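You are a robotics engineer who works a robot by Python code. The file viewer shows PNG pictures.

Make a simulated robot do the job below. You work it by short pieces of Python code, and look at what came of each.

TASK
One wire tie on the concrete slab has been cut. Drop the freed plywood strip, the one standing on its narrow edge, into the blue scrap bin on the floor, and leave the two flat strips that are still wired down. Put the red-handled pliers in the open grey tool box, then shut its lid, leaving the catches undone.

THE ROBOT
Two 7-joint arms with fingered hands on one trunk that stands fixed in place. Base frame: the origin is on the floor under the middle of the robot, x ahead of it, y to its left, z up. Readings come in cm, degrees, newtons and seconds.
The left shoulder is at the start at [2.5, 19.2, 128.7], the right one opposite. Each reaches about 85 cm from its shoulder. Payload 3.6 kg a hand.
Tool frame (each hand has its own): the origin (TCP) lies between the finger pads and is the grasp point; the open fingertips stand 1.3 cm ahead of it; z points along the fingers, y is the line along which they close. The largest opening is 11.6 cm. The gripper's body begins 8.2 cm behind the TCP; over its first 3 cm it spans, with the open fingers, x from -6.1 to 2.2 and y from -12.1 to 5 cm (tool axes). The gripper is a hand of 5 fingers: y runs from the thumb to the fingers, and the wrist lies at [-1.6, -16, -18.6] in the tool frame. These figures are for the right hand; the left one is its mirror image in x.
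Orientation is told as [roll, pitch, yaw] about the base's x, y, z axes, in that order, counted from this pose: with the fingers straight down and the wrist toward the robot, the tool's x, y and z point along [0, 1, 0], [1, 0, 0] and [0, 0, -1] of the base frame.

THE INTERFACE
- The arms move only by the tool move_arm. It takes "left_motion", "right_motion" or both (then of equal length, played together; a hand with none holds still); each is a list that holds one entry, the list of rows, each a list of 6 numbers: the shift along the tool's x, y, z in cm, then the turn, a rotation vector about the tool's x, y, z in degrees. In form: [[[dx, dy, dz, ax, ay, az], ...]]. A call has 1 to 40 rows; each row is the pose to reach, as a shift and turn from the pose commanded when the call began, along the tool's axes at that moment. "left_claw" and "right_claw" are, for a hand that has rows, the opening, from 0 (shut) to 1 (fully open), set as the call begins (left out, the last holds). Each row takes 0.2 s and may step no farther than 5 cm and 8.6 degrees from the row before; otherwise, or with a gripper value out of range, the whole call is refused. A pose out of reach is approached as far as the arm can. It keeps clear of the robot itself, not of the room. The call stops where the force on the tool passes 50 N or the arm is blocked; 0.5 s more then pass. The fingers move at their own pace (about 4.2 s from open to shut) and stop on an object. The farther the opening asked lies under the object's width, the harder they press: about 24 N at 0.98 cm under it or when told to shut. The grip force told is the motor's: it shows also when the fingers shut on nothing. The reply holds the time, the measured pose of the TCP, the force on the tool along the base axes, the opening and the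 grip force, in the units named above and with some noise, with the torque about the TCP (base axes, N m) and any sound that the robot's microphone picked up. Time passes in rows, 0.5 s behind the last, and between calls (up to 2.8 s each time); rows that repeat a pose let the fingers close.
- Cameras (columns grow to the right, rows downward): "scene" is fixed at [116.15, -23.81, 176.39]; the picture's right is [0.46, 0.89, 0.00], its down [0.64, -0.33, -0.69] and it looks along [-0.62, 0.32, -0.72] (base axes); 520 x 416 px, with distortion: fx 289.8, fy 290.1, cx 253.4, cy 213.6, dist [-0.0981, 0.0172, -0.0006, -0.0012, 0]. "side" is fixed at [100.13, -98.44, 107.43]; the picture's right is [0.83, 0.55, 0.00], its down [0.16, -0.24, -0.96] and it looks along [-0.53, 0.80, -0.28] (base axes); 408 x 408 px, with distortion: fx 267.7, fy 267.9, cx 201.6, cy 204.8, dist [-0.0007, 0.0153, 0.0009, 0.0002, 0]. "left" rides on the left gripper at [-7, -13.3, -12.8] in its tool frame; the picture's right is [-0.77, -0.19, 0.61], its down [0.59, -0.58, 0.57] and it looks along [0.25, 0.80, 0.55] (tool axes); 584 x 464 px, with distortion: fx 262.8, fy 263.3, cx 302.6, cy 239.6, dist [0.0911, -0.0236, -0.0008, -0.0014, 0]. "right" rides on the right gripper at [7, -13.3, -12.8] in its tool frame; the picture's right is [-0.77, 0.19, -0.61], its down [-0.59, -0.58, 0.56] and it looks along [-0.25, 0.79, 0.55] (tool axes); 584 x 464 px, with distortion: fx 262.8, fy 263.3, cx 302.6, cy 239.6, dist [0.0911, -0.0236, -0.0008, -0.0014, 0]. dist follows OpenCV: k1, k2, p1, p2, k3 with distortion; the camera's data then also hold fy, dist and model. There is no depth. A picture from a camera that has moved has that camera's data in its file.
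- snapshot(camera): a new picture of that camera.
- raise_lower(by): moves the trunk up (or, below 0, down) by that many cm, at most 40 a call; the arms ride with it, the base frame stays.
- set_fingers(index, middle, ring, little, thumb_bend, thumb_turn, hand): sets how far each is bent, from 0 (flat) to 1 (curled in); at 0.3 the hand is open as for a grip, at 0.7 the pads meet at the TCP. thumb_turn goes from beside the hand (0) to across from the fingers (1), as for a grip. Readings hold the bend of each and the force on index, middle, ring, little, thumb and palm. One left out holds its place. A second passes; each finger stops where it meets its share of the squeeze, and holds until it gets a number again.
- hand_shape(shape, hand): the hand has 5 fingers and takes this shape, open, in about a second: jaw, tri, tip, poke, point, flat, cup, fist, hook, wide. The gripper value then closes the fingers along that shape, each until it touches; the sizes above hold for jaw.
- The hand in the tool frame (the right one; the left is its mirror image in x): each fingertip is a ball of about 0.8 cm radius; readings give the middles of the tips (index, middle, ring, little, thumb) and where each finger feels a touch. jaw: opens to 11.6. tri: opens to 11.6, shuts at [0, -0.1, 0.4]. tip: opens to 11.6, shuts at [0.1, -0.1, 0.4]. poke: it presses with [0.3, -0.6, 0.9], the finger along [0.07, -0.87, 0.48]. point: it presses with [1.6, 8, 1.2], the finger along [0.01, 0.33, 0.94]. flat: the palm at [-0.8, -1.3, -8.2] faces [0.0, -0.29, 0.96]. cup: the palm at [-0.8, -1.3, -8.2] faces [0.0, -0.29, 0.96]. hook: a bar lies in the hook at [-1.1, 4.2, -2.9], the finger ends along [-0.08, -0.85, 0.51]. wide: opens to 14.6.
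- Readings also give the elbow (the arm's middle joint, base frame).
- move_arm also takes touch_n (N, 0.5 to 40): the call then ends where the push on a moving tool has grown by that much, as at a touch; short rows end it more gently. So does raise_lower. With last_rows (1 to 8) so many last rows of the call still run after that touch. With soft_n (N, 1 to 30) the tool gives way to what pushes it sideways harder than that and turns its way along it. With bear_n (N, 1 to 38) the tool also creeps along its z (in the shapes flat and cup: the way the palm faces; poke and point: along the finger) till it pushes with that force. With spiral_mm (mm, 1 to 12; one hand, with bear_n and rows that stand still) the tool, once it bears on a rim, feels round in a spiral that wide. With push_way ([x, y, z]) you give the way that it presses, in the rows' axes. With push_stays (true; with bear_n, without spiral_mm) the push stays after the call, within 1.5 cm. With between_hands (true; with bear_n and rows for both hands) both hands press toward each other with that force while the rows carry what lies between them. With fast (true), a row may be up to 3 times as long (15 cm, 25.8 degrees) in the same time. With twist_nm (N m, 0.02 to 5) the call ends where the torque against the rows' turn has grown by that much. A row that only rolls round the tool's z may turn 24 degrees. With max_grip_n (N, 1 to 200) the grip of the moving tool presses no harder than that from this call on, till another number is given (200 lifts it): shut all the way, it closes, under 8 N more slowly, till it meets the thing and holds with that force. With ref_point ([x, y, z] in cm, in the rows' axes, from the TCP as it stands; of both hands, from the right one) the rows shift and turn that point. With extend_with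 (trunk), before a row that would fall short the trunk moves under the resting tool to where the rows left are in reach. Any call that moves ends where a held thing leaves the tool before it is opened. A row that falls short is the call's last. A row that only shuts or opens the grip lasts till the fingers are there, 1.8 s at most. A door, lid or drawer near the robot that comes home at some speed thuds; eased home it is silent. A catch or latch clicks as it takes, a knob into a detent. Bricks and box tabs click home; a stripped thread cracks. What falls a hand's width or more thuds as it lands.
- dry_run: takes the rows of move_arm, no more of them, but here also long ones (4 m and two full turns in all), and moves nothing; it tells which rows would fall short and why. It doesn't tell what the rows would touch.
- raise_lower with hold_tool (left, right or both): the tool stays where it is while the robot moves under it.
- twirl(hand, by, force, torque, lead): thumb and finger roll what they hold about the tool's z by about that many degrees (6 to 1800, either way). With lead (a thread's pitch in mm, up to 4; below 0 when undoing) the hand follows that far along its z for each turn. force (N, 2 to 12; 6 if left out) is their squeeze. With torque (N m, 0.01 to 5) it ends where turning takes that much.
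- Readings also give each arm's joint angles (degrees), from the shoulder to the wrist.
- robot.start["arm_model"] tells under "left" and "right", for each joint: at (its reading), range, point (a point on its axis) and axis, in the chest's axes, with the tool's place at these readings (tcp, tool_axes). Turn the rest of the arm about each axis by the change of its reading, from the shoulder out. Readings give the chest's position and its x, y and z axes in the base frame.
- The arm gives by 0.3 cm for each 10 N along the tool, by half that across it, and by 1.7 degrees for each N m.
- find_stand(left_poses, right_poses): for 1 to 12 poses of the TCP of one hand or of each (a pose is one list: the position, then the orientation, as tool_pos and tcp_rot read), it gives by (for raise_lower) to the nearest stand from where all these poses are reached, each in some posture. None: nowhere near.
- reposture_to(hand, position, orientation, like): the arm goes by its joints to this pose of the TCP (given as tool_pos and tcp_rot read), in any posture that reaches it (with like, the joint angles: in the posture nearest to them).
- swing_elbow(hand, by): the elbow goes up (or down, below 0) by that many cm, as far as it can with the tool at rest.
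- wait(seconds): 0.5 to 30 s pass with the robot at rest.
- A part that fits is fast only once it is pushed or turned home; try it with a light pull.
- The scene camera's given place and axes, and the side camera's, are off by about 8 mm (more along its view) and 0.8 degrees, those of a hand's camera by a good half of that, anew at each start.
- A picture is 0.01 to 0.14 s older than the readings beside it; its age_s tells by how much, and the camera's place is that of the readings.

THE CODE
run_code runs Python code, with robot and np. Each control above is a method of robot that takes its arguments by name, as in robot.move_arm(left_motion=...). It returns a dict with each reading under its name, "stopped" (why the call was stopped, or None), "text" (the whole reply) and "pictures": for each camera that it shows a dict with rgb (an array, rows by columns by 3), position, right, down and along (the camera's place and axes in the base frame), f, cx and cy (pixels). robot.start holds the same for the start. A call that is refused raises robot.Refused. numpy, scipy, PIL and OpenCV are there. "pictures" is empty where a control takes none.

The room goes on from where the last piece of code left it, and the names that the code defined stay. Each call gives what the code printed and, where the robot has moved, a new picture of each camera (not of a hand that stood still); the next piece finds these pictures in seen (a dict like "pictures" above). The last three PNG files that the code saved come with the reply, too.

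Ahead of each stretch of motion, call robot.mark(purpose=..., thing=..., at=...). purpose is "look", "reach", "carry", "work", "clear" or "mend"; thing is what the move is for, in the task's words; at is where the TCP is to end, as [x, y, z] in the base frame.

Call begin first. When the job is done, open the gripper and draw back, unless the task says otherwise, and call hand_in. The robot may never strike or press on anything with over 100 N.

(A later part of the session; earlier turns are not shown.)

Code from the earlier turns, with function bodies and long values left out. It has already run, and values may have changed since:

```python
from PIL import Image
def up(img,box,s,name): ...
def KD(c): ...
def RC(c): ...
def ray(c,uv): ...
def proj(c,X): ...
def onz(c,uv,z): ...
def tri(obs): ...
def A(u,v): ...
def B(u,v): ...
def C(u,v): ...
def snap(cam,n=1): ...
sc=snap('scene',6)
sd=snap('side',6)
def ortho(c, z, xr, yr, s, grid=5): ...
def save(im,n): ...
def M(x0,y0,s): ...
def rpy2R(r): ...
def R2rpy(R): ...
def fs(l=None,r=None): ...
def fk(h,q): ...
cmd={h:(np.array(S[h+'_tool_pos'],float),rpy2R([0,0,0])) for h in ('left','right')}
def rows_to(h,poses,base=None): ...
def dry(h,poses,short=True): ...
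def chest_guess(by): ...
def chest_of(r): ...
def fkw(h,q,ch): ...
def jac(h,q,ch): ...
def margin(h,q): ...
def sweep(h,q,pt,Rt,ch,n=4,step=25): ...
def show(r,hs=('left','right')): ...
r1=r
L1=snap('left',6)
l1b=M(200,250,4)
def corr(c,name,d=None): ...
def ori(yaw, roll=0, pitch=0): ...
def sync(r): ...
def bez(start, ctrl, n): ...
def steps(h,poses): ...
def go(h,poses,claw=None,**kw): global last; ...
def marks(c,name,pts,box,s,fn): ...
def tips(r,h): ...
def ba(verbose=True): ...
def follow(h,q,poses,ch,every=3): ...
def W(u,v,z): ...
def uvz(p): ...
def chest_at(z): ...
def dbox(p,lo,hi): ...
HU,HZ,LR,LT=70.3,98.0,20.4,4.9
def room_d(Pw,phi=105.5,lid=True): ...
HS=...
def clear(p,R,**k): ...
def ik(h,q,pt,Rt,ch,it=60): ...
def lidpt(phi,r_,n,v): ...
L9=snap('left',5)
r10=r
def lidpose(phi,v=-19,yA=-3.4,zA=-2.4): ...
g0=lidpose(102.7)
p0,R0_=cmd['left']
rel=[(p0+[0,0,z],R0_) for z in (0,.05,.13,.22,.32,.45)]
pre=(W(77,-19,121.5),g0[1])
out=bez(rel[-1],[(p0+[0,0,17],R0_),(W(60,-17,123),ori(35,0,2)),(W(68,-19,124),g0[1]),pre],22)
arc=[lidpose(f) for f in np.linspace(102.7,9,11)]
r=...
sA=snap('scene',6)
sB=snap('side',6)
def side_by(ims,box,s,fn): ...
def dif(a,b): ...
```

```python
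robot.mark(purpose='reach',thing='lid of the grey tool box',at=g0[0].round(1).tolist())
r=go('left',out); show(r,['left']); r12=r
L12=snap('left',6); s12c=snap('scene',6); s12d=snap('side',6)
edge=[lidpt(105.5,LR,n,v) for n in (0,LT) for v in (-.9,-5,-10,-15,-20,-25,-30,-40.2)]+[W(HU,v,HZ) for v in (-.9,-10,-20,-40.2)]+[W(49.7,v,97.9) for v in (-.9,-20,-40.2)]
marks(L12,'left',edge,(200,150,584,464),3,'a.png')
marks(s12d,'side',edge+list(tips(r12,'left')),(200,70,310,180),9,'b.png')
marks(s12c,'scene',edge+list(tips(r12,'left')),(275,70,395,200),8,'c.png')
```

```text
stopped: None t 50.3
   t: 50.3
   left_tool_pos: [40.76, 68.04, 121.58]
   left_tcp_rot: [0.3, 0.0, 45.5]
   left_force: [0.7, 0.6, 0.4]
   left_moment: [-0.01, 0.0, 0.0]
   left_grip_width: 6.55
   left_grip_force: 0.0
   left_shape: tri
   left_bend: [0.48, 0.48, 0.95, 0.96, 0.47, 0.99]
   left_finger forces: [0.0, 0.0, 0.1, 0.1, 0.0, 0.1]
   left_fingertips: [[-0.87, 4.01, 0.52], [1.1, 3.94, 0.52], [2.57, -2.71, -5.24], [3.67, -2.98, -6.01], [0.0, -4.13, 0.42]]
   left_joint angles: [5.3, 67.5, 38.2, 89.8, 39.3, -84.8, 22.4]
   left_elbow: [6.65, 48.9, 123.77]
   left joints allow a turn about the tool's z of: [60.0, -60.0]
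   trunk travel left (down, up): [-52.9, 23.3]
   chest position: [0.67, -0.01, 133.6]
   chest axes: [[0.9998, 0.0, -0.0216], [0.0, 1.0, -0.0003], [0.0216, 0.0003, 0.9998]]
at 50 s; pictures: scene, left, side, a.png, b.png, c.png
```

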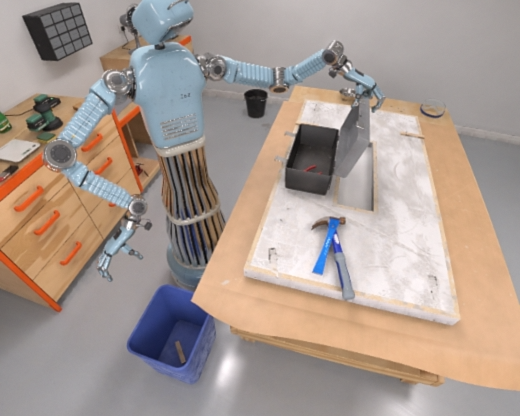

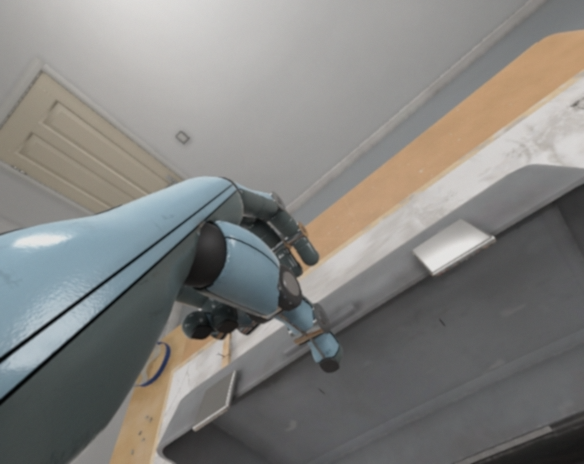

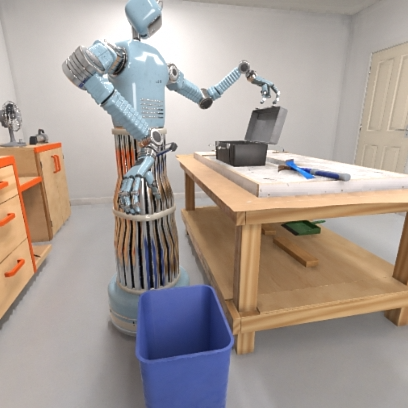

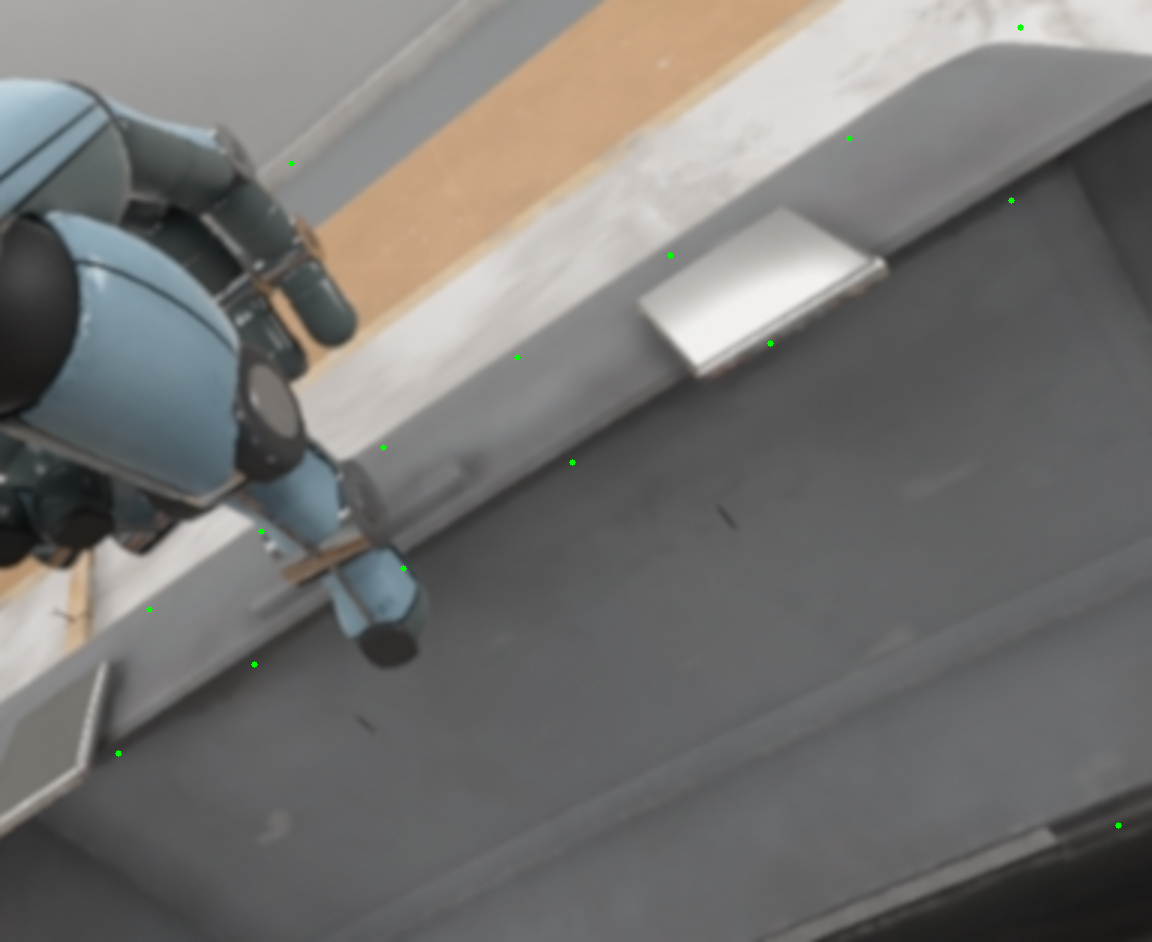

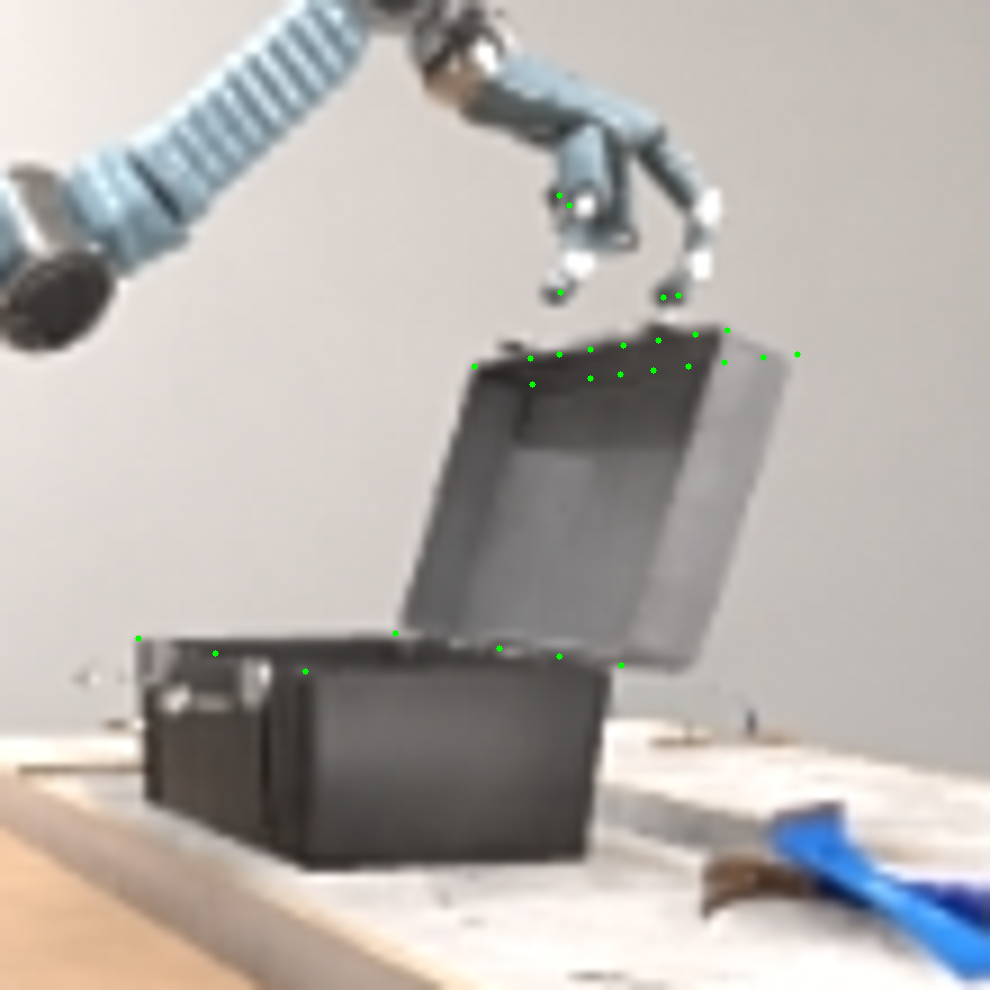

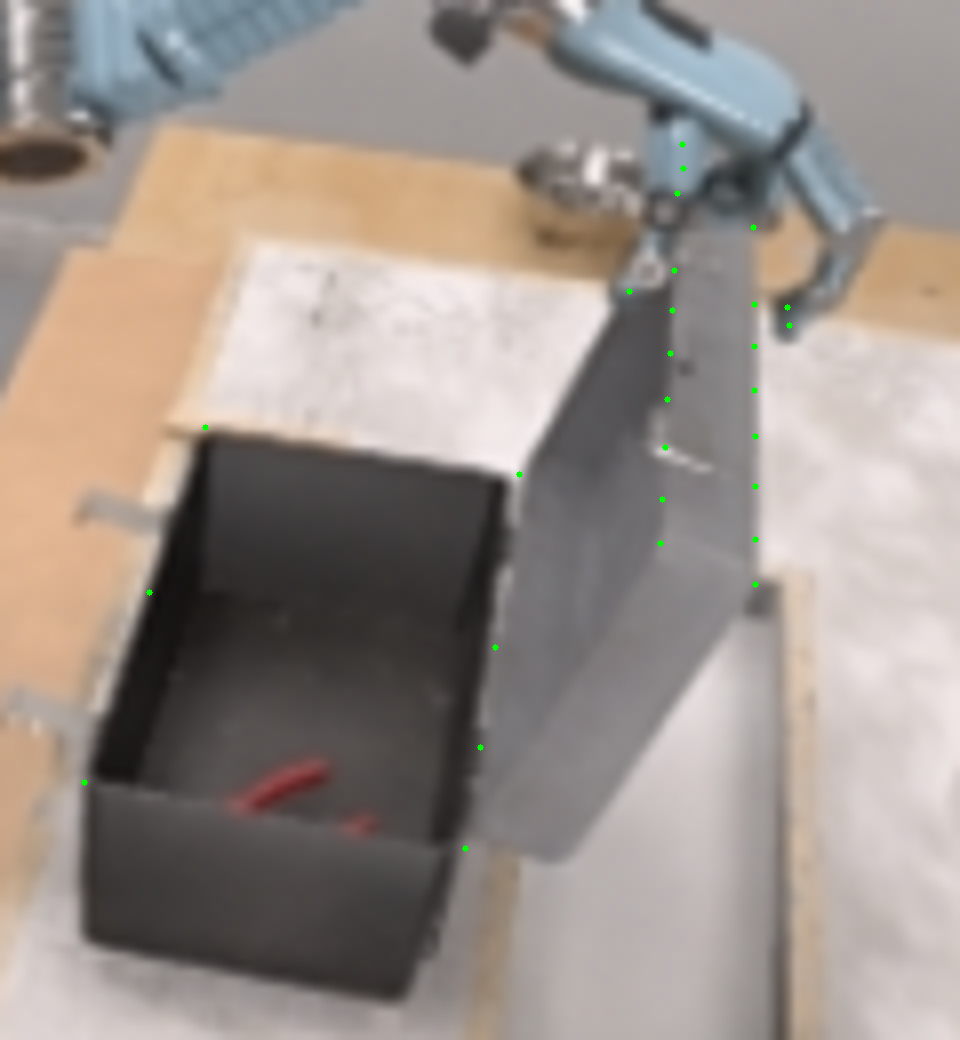

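```python
def ontoolx(c,r,uv,x,h='left'):
    o,d=ray(corr(c,h),uv); R=rpy2R(r[h+'_tcp_rot']); o=R.T@(o-r[h+'_tool_pos']); d=R.T@d
    return o+d*(x-o[0])/d[0]
m3=M(200,150,3); m8=M(275,70,8); m9=M(200,70,9)
Rt=rpy2R(r12['left_tcp_rot']); pt=np.array(r12['left_tool_pos'])
for nm,a_,b_,c_ in (('IP disc',(365,503),(650,270),(580,264)),('MCP disc',(272,403),(664,213),(586,204)),('tip end',(388,645),(622,303),(552,296))):
    X,e=tri([(corr(L12,'left'),m3(*a_)),(corr(s12c,'scene'),m8(*b_)),(corr(s12d,'side'),m9(*c_))]); t=Rt.T@(X-pt); print(nm,t,e,ontoolx(L12,r12,m3(*a_),t[0]))
for x in (-0.8,-1.1,-1.4): print('open',x,ontoolx(L1,r1,l1b(528,495),x),ontoolx(L1,r1,l1b(378,255),x-.3))
print(ontoolx(L1,r1,l1b(580,678),0))
sR=snap('scene',6); marks(sR,'scene',list(tips(r12,'right')),(90,205,160,290),12,'a.png')
marks(s12c,'scene',[],(325,55,395,120),14,'b.png')
marks(s12d,'side',[],(240,65,290,115),18,'c.png')
```

```text
IP disc [-1.05 -3.31 -1.34] [0.11, 0.11, 0.07] [-1.05 -3.21 -1.37]
MCP disc [-1.71 -3.43 -4.82] [0.13, 0.16, 0.05] [-1.71 -3.49 -5.03]
tip end [ 0.3  -4.45  0.9 ] [0.14, 0.35, 0.27] [ 0.3  -4.65  0.63]
open -0.8 [-0.8  -6.44 -1.64] [-1.1  -4.54 -4.33]
open -1.1 [-1.1  -6.76 -2.23] [-1.4  -4.99 -4.81]
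open -1.4 [-1.4  -7.09 -2.83] [-1.7  -5.44 -5.3 ]
[ 0.   -7.68 -0.03]
at 50 s; pictures: a.png, b.png, c.png
```

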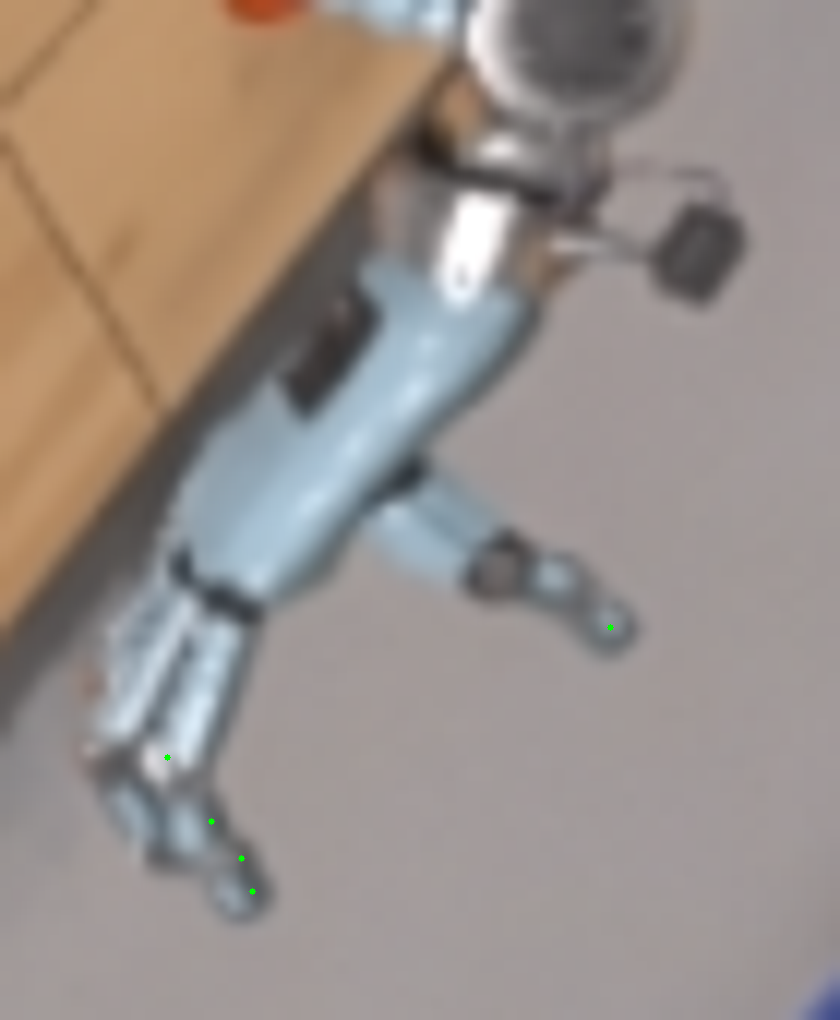

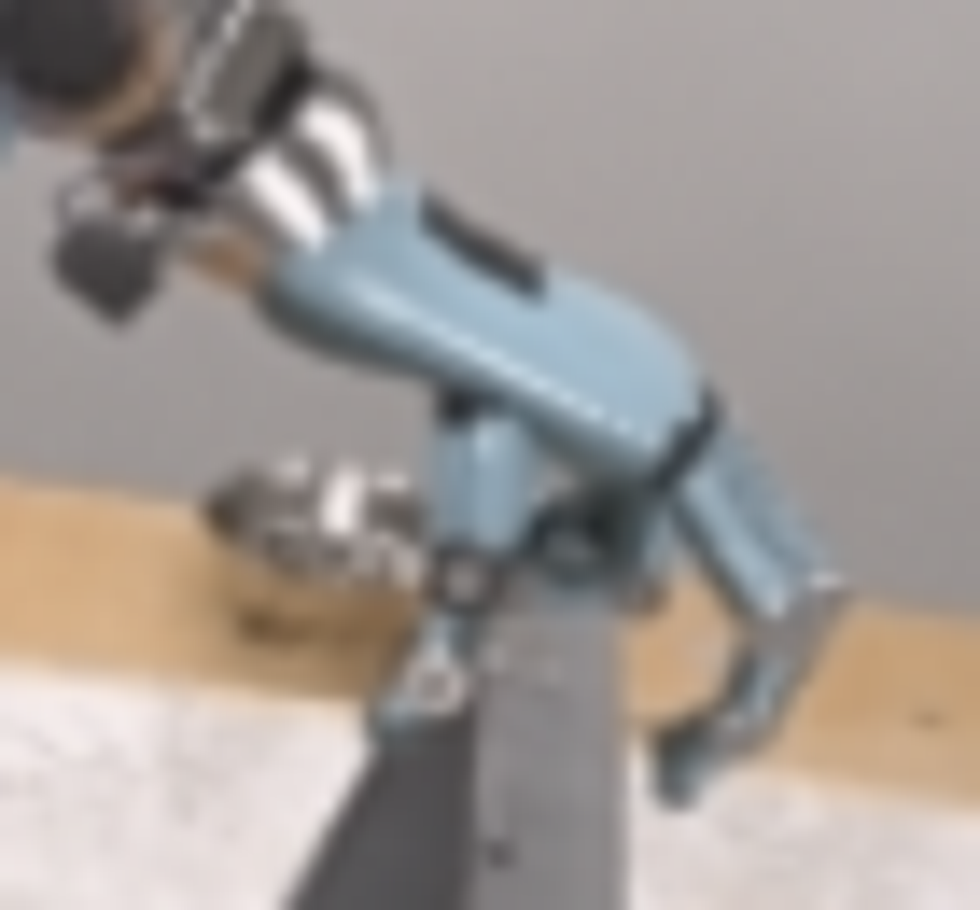

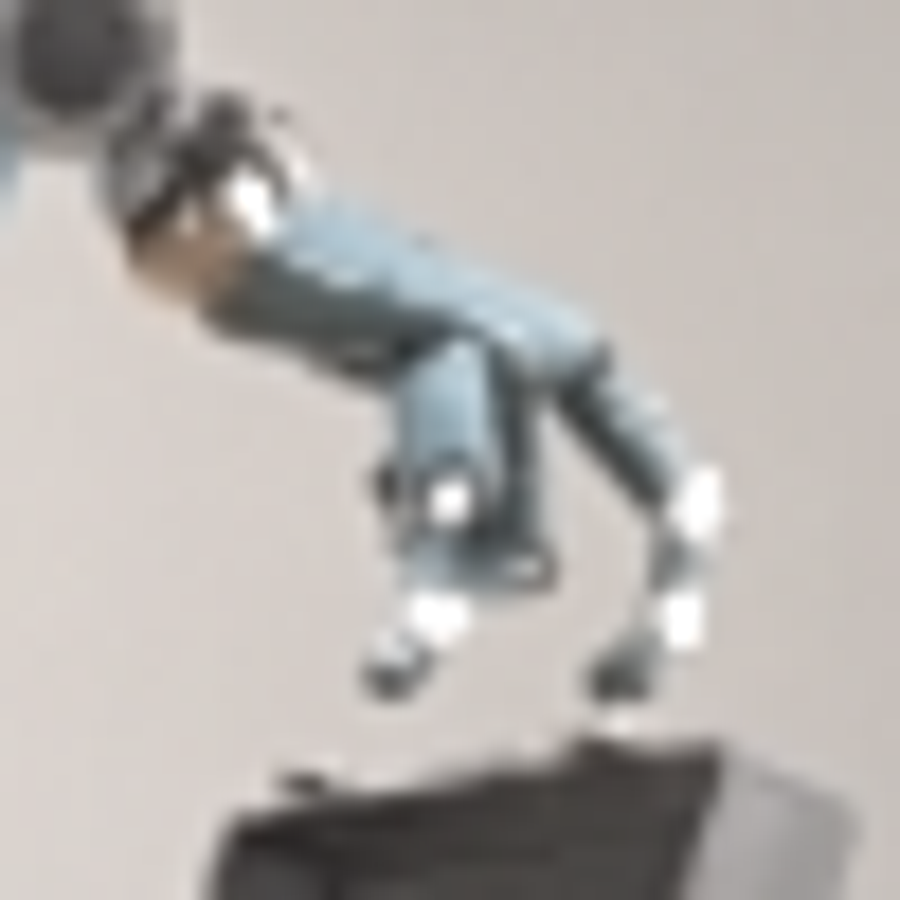

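```python
HU,HZ,LR=70.4,98.0,20.5
def lidpose(phi,v=-19,yA=-3.3,zA=-2.4):
    dl=-15.5+36*np.tanh((105.5-phi)/31); R=ori(45.2,0,phi-90+dl)
    return lidpt(phi,LR,0,v)-R@np.array([0,yA,zA]),R
g0=lidpose(102.0); print(uvz(g0[0]))
pth=[(W(u,-19,z),g0[1]) for u,z in ((77.2,121.1),(77.6,120),(77.9,118.6),(77.9,117.2),(77.6,116.2))]+[lidpose(f) for f in (99,96,92.5,89.5,87.5,86.5)]
rest=[lidpose(f) for f in np.linspace(83,12,12)]
d=dry('left',pth+rest); print(d,steps('left',pth),uvz(np.array([p for p,_ in pth]))[:,[0,2]].tolist())
if d.startswith('every'):
    r=robot.hand_shape(shape='jaw',hand='left'); print(r['stopped'],r['left_finger forces'])
    robot.mark(purpose='work',thing='lid of the grey tool box',at=pth[-1][0].round(1).tolist())
    r=go('left',pth,claw=0.73); show(r,['left']); r13=r
    sA=snap('scene',5); sB=snap('side',5)
    side_by([sA['rgb'],dif(sA,s12c)],(270,60,395,205),6,'a.png'); side_by([sB['rgb'],dif(sB,s12d)],(195,65,305,180),7,'b.png')
```

```text
[ 77.94 -19.   115.62]
every row is in reach (np.float64(1.43), np.float64(0.55)) [[77.2, 121.1], [77.60000000000001, 120.0], [77.9, 118.6], [77.9, 117.2], [77.60000000000001, 116.2], [76.86710336723733, 115.79381461653625], [75.79187378132931, 115.919149234175], [74.5401967984205, 116.00794164265916], [73.47487757313735, 116.0369093905789], [72.77056963969049, 116.03277615962878], [72.42055418323098, 116.0237941826848]]
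None [0.0, 0.0, 0.0, 0.0, 0.0, 0.0]
stopped: None t 53.9
   t: 53.9
   left_tool_pos: [37.66, 64.77, 116.03]
   left_tcp_rot: [0.0, 0.5, 45.5]
   left_force: [1.6, 1.7, 0.8]
   left_moment: [0.02, -0.04, -0.01]
   left_grip_width: 8.5
   left_grip_force: 0.2
   left_shape: jaw
   left_bend: [0.41, 0.41, 0.41, 0.41, 0.4, 0.99]
   left_finger forces: [0.5, 0.8, 0.4, 0.1, 0.0, 0.0]
   left_fingertips: [[-0.81, 5.06, 0.42], [0.94, 4.94, 0.42], [2.89, 5.07, 0.03], [4.34, 5.43, -1.72], [0.01, -5.12, 0.52]]
   left_touch: [[-0.81, 4.27, 0.41], [1.02, 4.34, 0.47], [2.76, 4.42, -0.01], -, -]
   left_joint angles: [-4.7, 58.5, 42.2, 102.6, 36.5, -84.7, 26.0]
   left_elbow: [2.27, 46.87, 118.65]
   left joints allow a turn about the tool's z of: [70.0, -50.0]
   trunk travel left (down, up): [-52.9, 23.3]
   chest position: [0.67, -0.02, 133.6]
   chest axes: [[0.9998, 0.0001, -0.0216], [-0.0001, 1.0, -0.0002], [0.0216, 0.0002, 0.9998]]
at 54 s; pictures: scene, left, side, a.png, b.png
```

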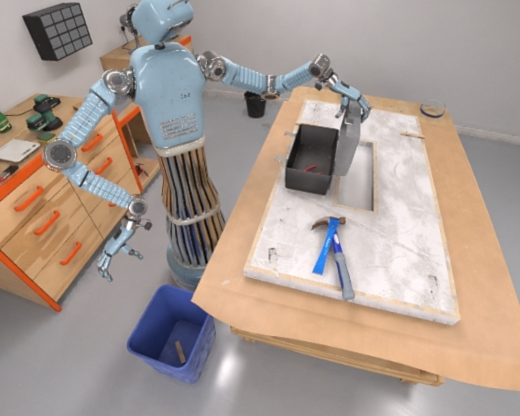

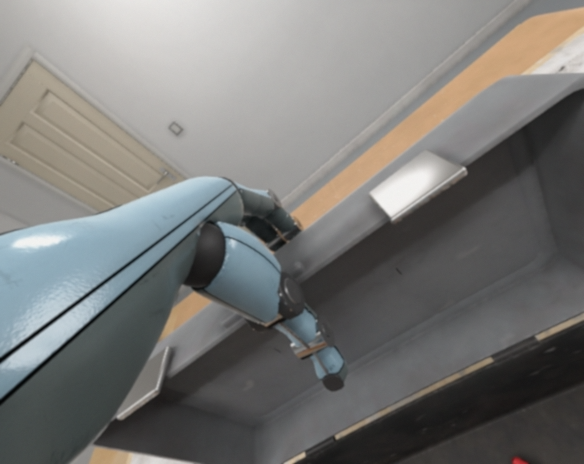

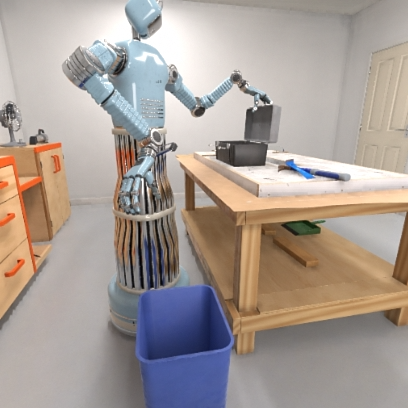

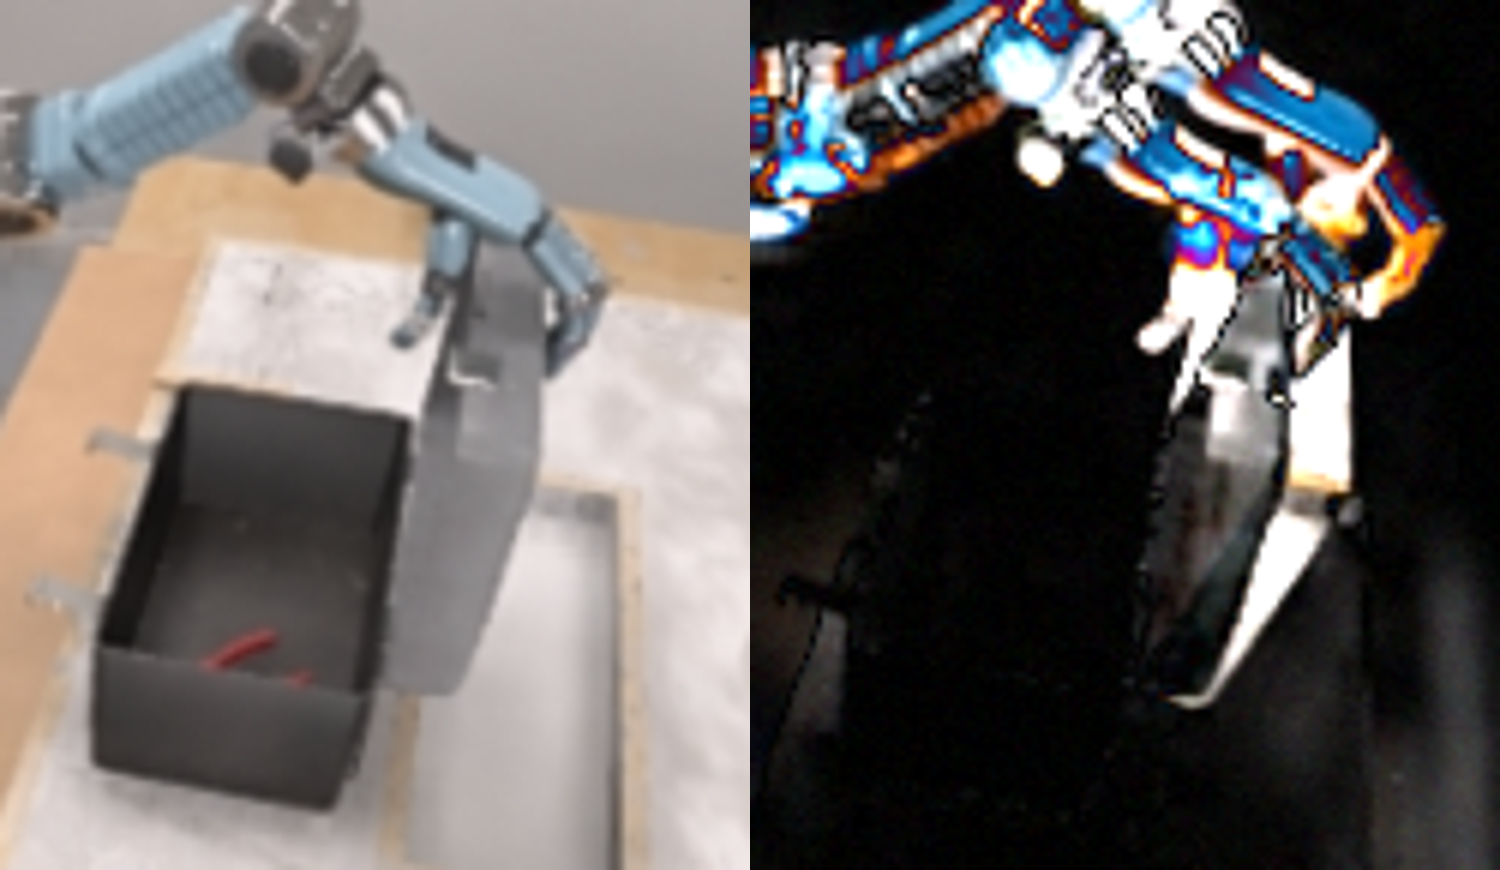

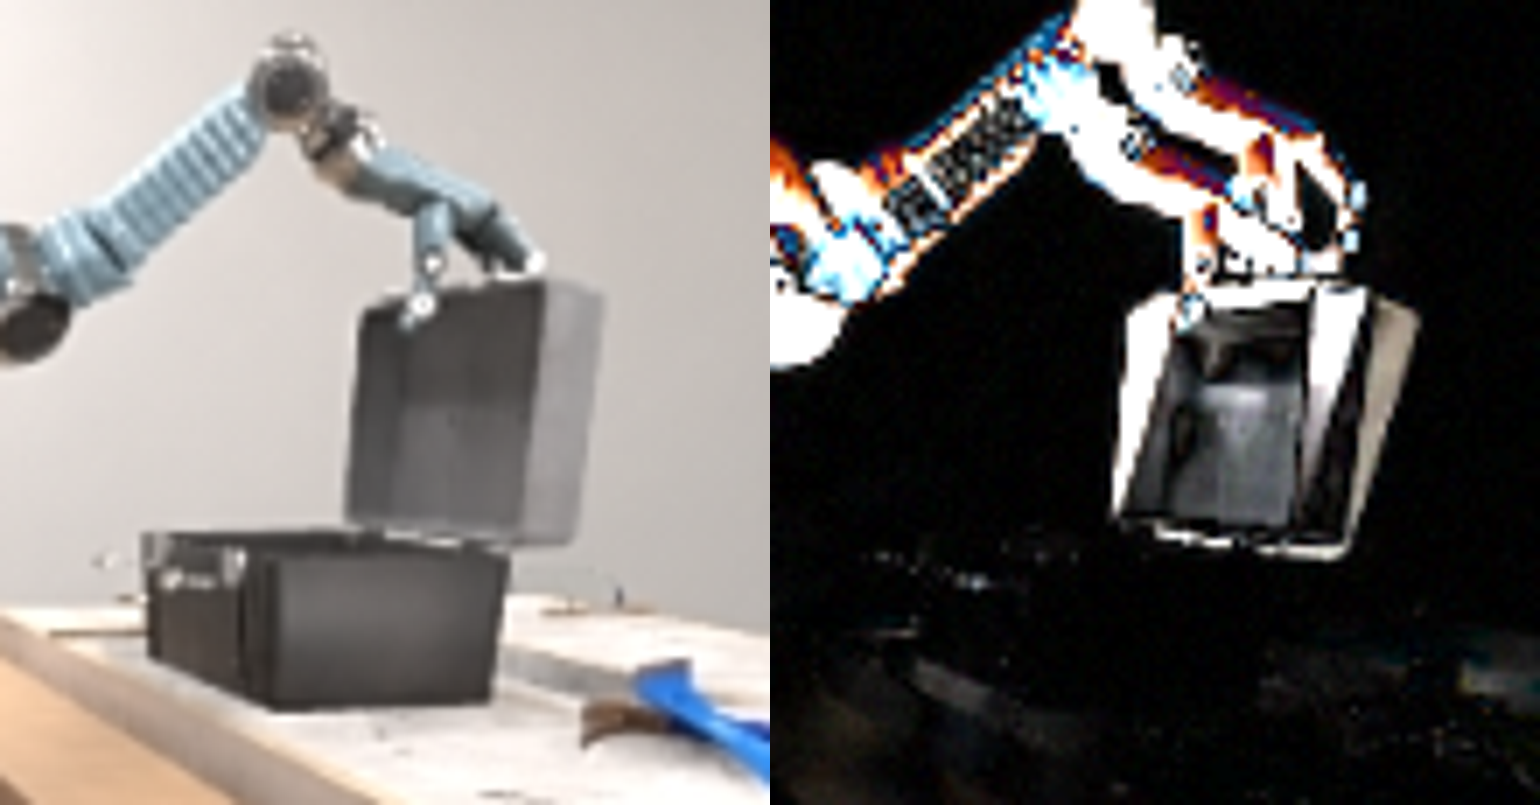

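```python
n=22; tt=np.arange(1,n+1)/n; ss=0.3*tt+0.7*(3*tt**2-2*tt**3)
pth=[lidpose(86.5+(13-86.5)*s) for s in ss]
d=dry('left',pth); print(d,steps('left',pth))
if d.startswith('every'):
    robot.mark(purpose='work',thing='lid of the grey tool box',at=pth[-1][0].round(1).tolist())
    r=go('left',pth); show(r,['left']); r14=r
    print(uvz(tips(r,'left')))
    sA=snap('scene',5); sB=snap('side',5)
    side_by([sA['rgb'],dif(sA,s12c)],(250,90,375,205),6,'a.png'); side_by([sB['rgb'],dif(sB,s12d)],(185,100,285,180),7,'b.png')
```

```text
every row is in reach (np.float64(1.4), np.float64(4.09))
stopped: None t 60.0
   t: 60.0
   left_tool_pos: [24.79, 51.72, 103.91]
   left_tcp_rot: [0.4, -56.7, 44.9]
   left_force: [-2.5, -1.6, -2.5]
   left_moment: [0.07, -0.07, -0.06]
   left_grip_width: 8.49
   left_grip_force: 0.1
   left_shape: jaw
   left_bend: [0.41, 0.41, 0.41, 0.41, 0.41, 0.99]
   left_finger forces: [0.0, 0.0, 0.1, 0.0, 2.9, 0.1]
   left_fingertips: [[-0.88, 5.02, 0.5], [0.99, 4.95, 0.47], [2.73, 5.0, -0.1], [4.39, 5.36, -1.7], [-0.02, -5.16, 0.4]]
   left_touch: [-, -, -, -, [-0.35, -2.88, -3.49]]
   left_joint angles: [-41.9, 8.0, 18.4, 114.1, -121.4, -33.1, 143.5]
   left_elbow: [-17.84, 22.57, 109.56]
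   left joints allow a turn about the tool's z of: [80.0, -20.0]
   trunk travel left (down, up): [-52.9, 23.3]
   chest position: [0.6, -0.05, 133.65]
   chest axes: [[0.9998, 0.0001, -0.021], [-0.0001, 1.0, 0.0], [0.021, 0.0, 0.9998]]
[[ 57.34 -17.96 107.83]
 [ 57.28 -19.83 107.79]
 [ 56.83 -21.57 108.15]
 [ 55.69 -23.22 109.34]
 [ 51.67 -18.85  99.38]]
at 60 s; pictures: scene, left, side, a.png, b.png
```

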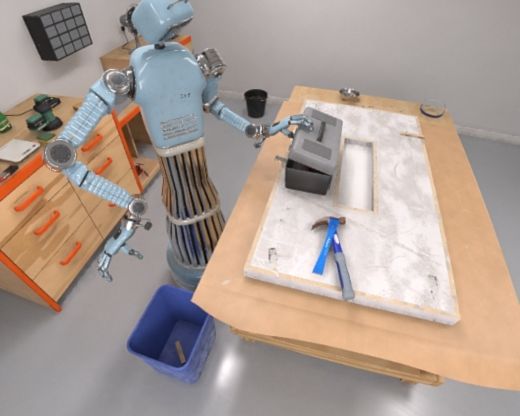

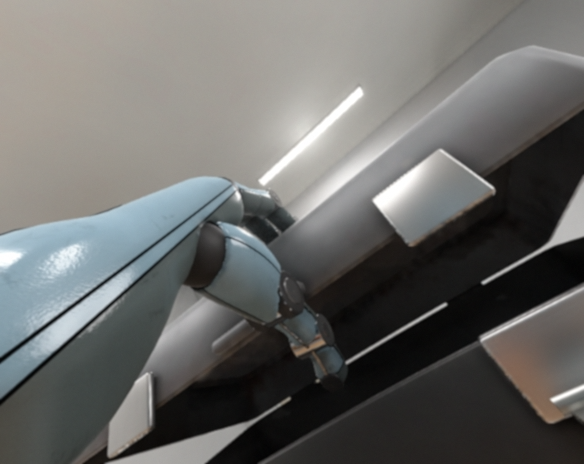

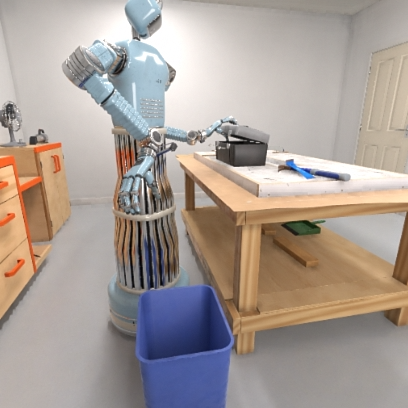

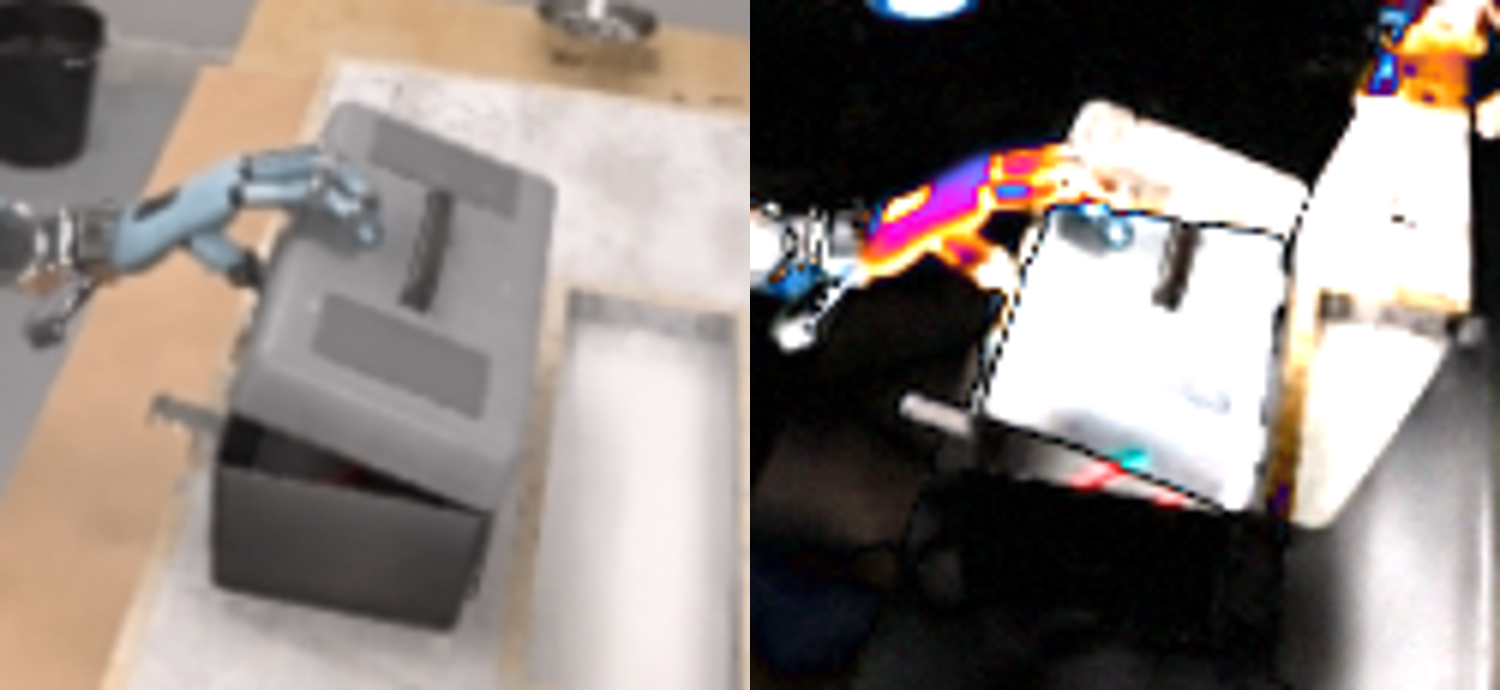

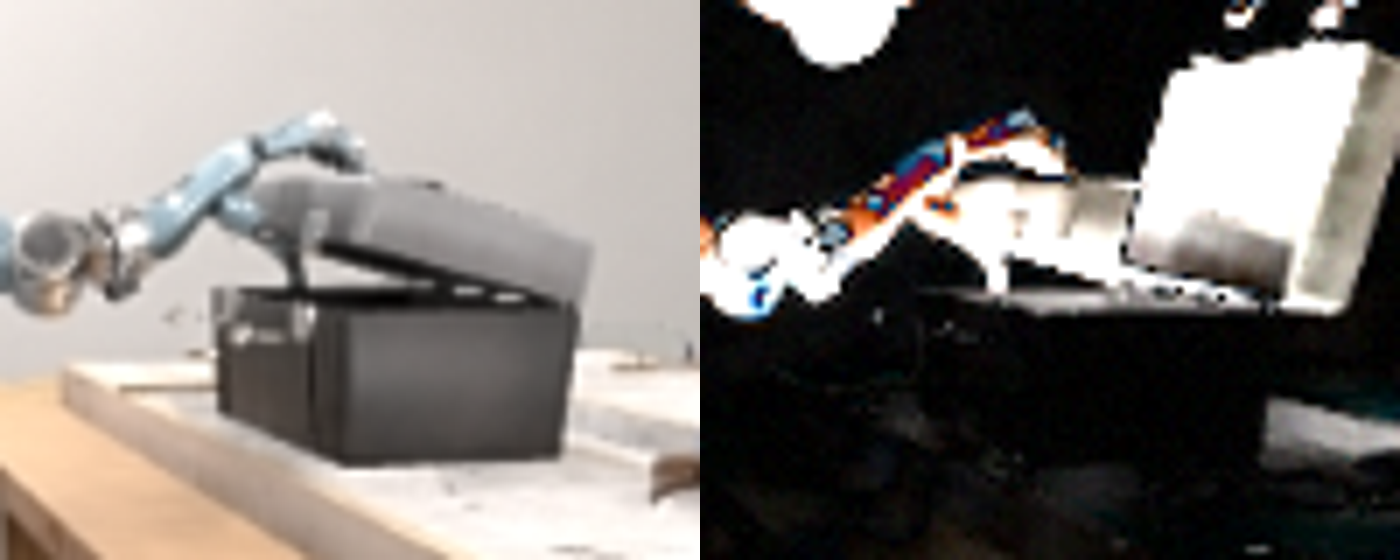

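```python
L14=snap('left',6)
g=dict(L14); g['rgb']=(255*(L14['rgb']/255.)**0.6).astype(np.uint8)
rim=[W(49.7,v,97.9) for v in np.arange(-30,0,2.)]
marks(g,'left',rim+list(tips(r14,'left')),(150,200,584,464),3,'a.png')
g=dict(L9); g['rgb']=(255*(L9['rgb']/255.)**0.6).astype(np.uint8)
marks(g,'left',rim,(300,0,500,464),2,'b.png')
print(uvz(corr(L14,'left')['position']),uvz(corr(L9,'left')['position']))
```

```text
[ 36.58 -12.37 100.51] [ 46.91 -18.13 104.43]
at 60 s; pictures: a.png, b.png
```

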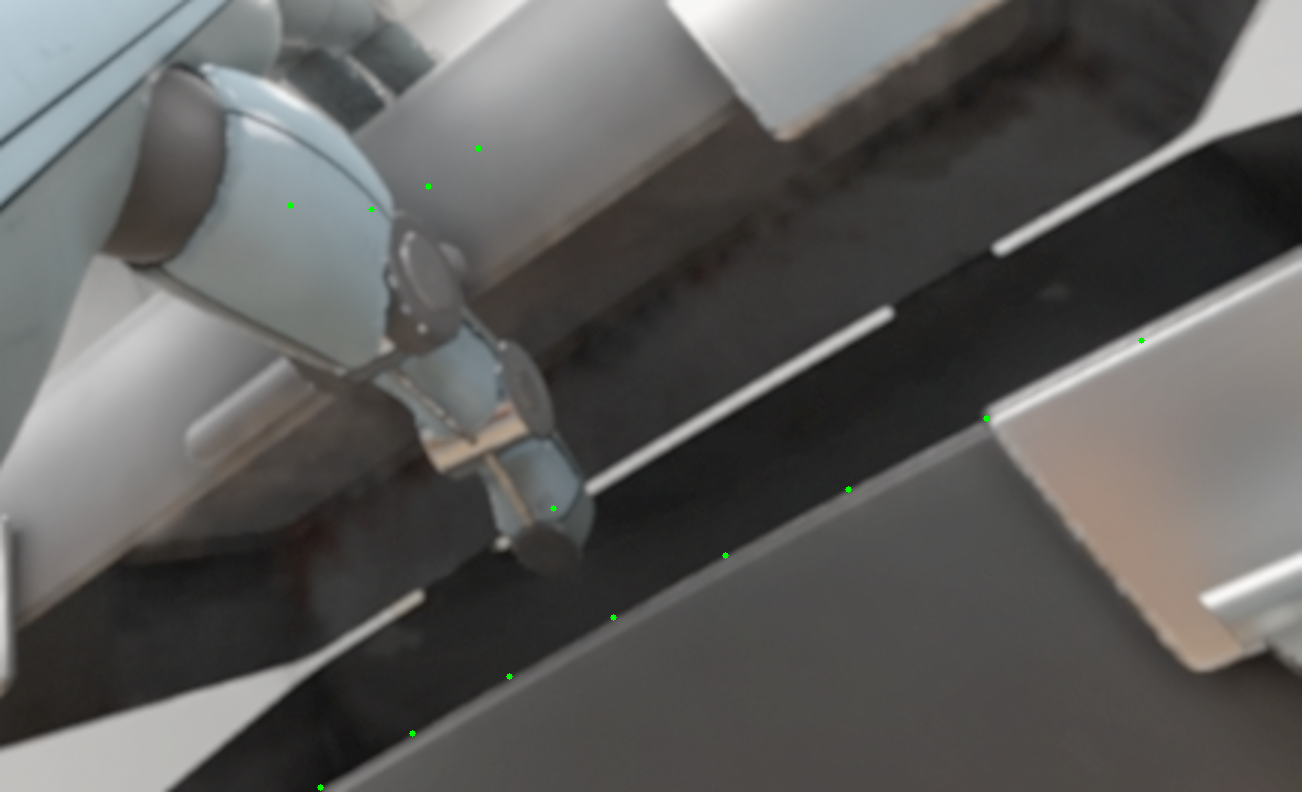

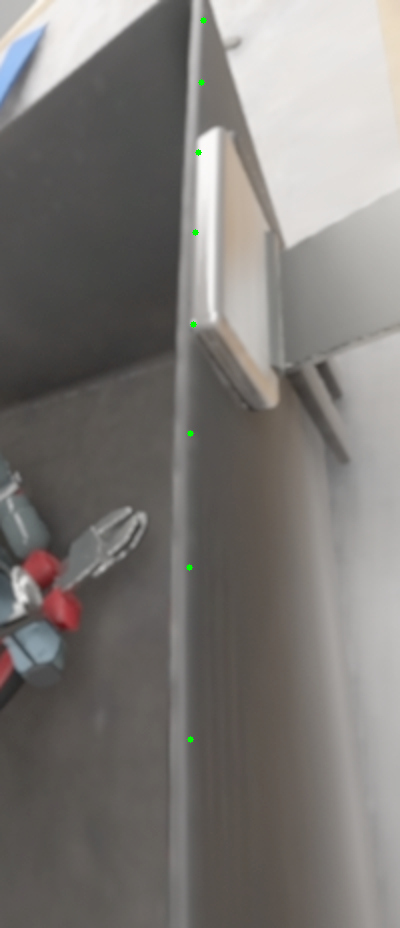

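```python
p0,R0_=cmd['left']; th0=uvz(p0+R0_@np.array([0,-5.14,0.45])); print(th0)
tp=[(51.5,99.3),(51.2,99.2),(50.85,99.12),(50.5,99.06),(50.15,99.02),(49.85,98.98),(49.6,98.93),(49.35,98.85),(49.15,98.73),(48.98,98.57),(48.85,98.38),(48.75,98.15),(48.68,97.9),(48.6,97.65),(48.4,97.42),(48.05,97.3),(47.8,97.3)]
pth=[(p0+W(u-th0[0],0,z-th0[2]),R0_) for u,z in tp]
d=dry('left',pth); print(d,steps('left',pth))
if d.startswith('every'):
    robot.mark(purpose='work',thing='lid of the grey tool box',at=pth[-1][0].round(1).tolist())
    r=go('left',pth); show(r,['left']); r15=r
    print(uvz(tips(r,'left')))
    sA=snap('scene',5); sB=snap('side',5)
    side_by([sA['rgb'],dif(sA,s12c)],(250,90,375,205),6,'a.png'); side_by([sB['rgb'],dif(sB,s12d)],(185,100,285,180),7,'b.png')
```

```text
[ 51.8  -19.    99.51]
every row is in reach (np.float64(0.37), np.float64(0.0))
stopped: None t 63.7
   t: 63.7
   left_tool_pos: [22.09, 49.05, 101.77]
   left_tcp_rot: [0.6, -56.8, 44.9]
   left_force: [-0.5, 0.2, -0.7]
   left_moment: [0.02, -0.02, -0.03]
   left_grip_width: 8.48
   left_grip_force: 0.0
   left_shape: jaw
   left_bend: [0.41, 0.41, 0.41, 0.41, 0.41, 0.99]
   left_finger forces: [0.1, 0.0, 0.1, 0.1, 0.1, 0.0]
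   left_fingertips: [[-0.88, 5.02, 0.5], [0.99, 4.95, 0.47], [2.73, 5.0, -0.1], [4.39, 5.36, -1.7], [-0.02, -5.16, 0.4]]
   left_joint angles: [-47.6, 12.5, 8.5, 112.5, -119.6, -45.6, 143.1]
   left_elbow: [-20.43, 23.99, 111.81]
   left joints allow a turn about the tool's z of: [70.0, -30.0]
   trunk travel left (down, up): [-52.9, 23.3]
   chest position: [0.63, -0.06, 133.62]
   chest axes: [[0.9998, -0.0001, -0.0212], [0.0001, 1.0, 0.0001], [0.0212, -0.0001, 0.9998]]
   heard: click
[[ 53.54 -18.   105.69]
 [ 53.47 -19.87 105.66]
 [ 53.01 -21.6  106.02]
 [ 51.87 -23.25 107.21]
 [ 47.88 -18.89  97.23]]
at 64 s; pictures: scene, left, side, a.png, b.png
```

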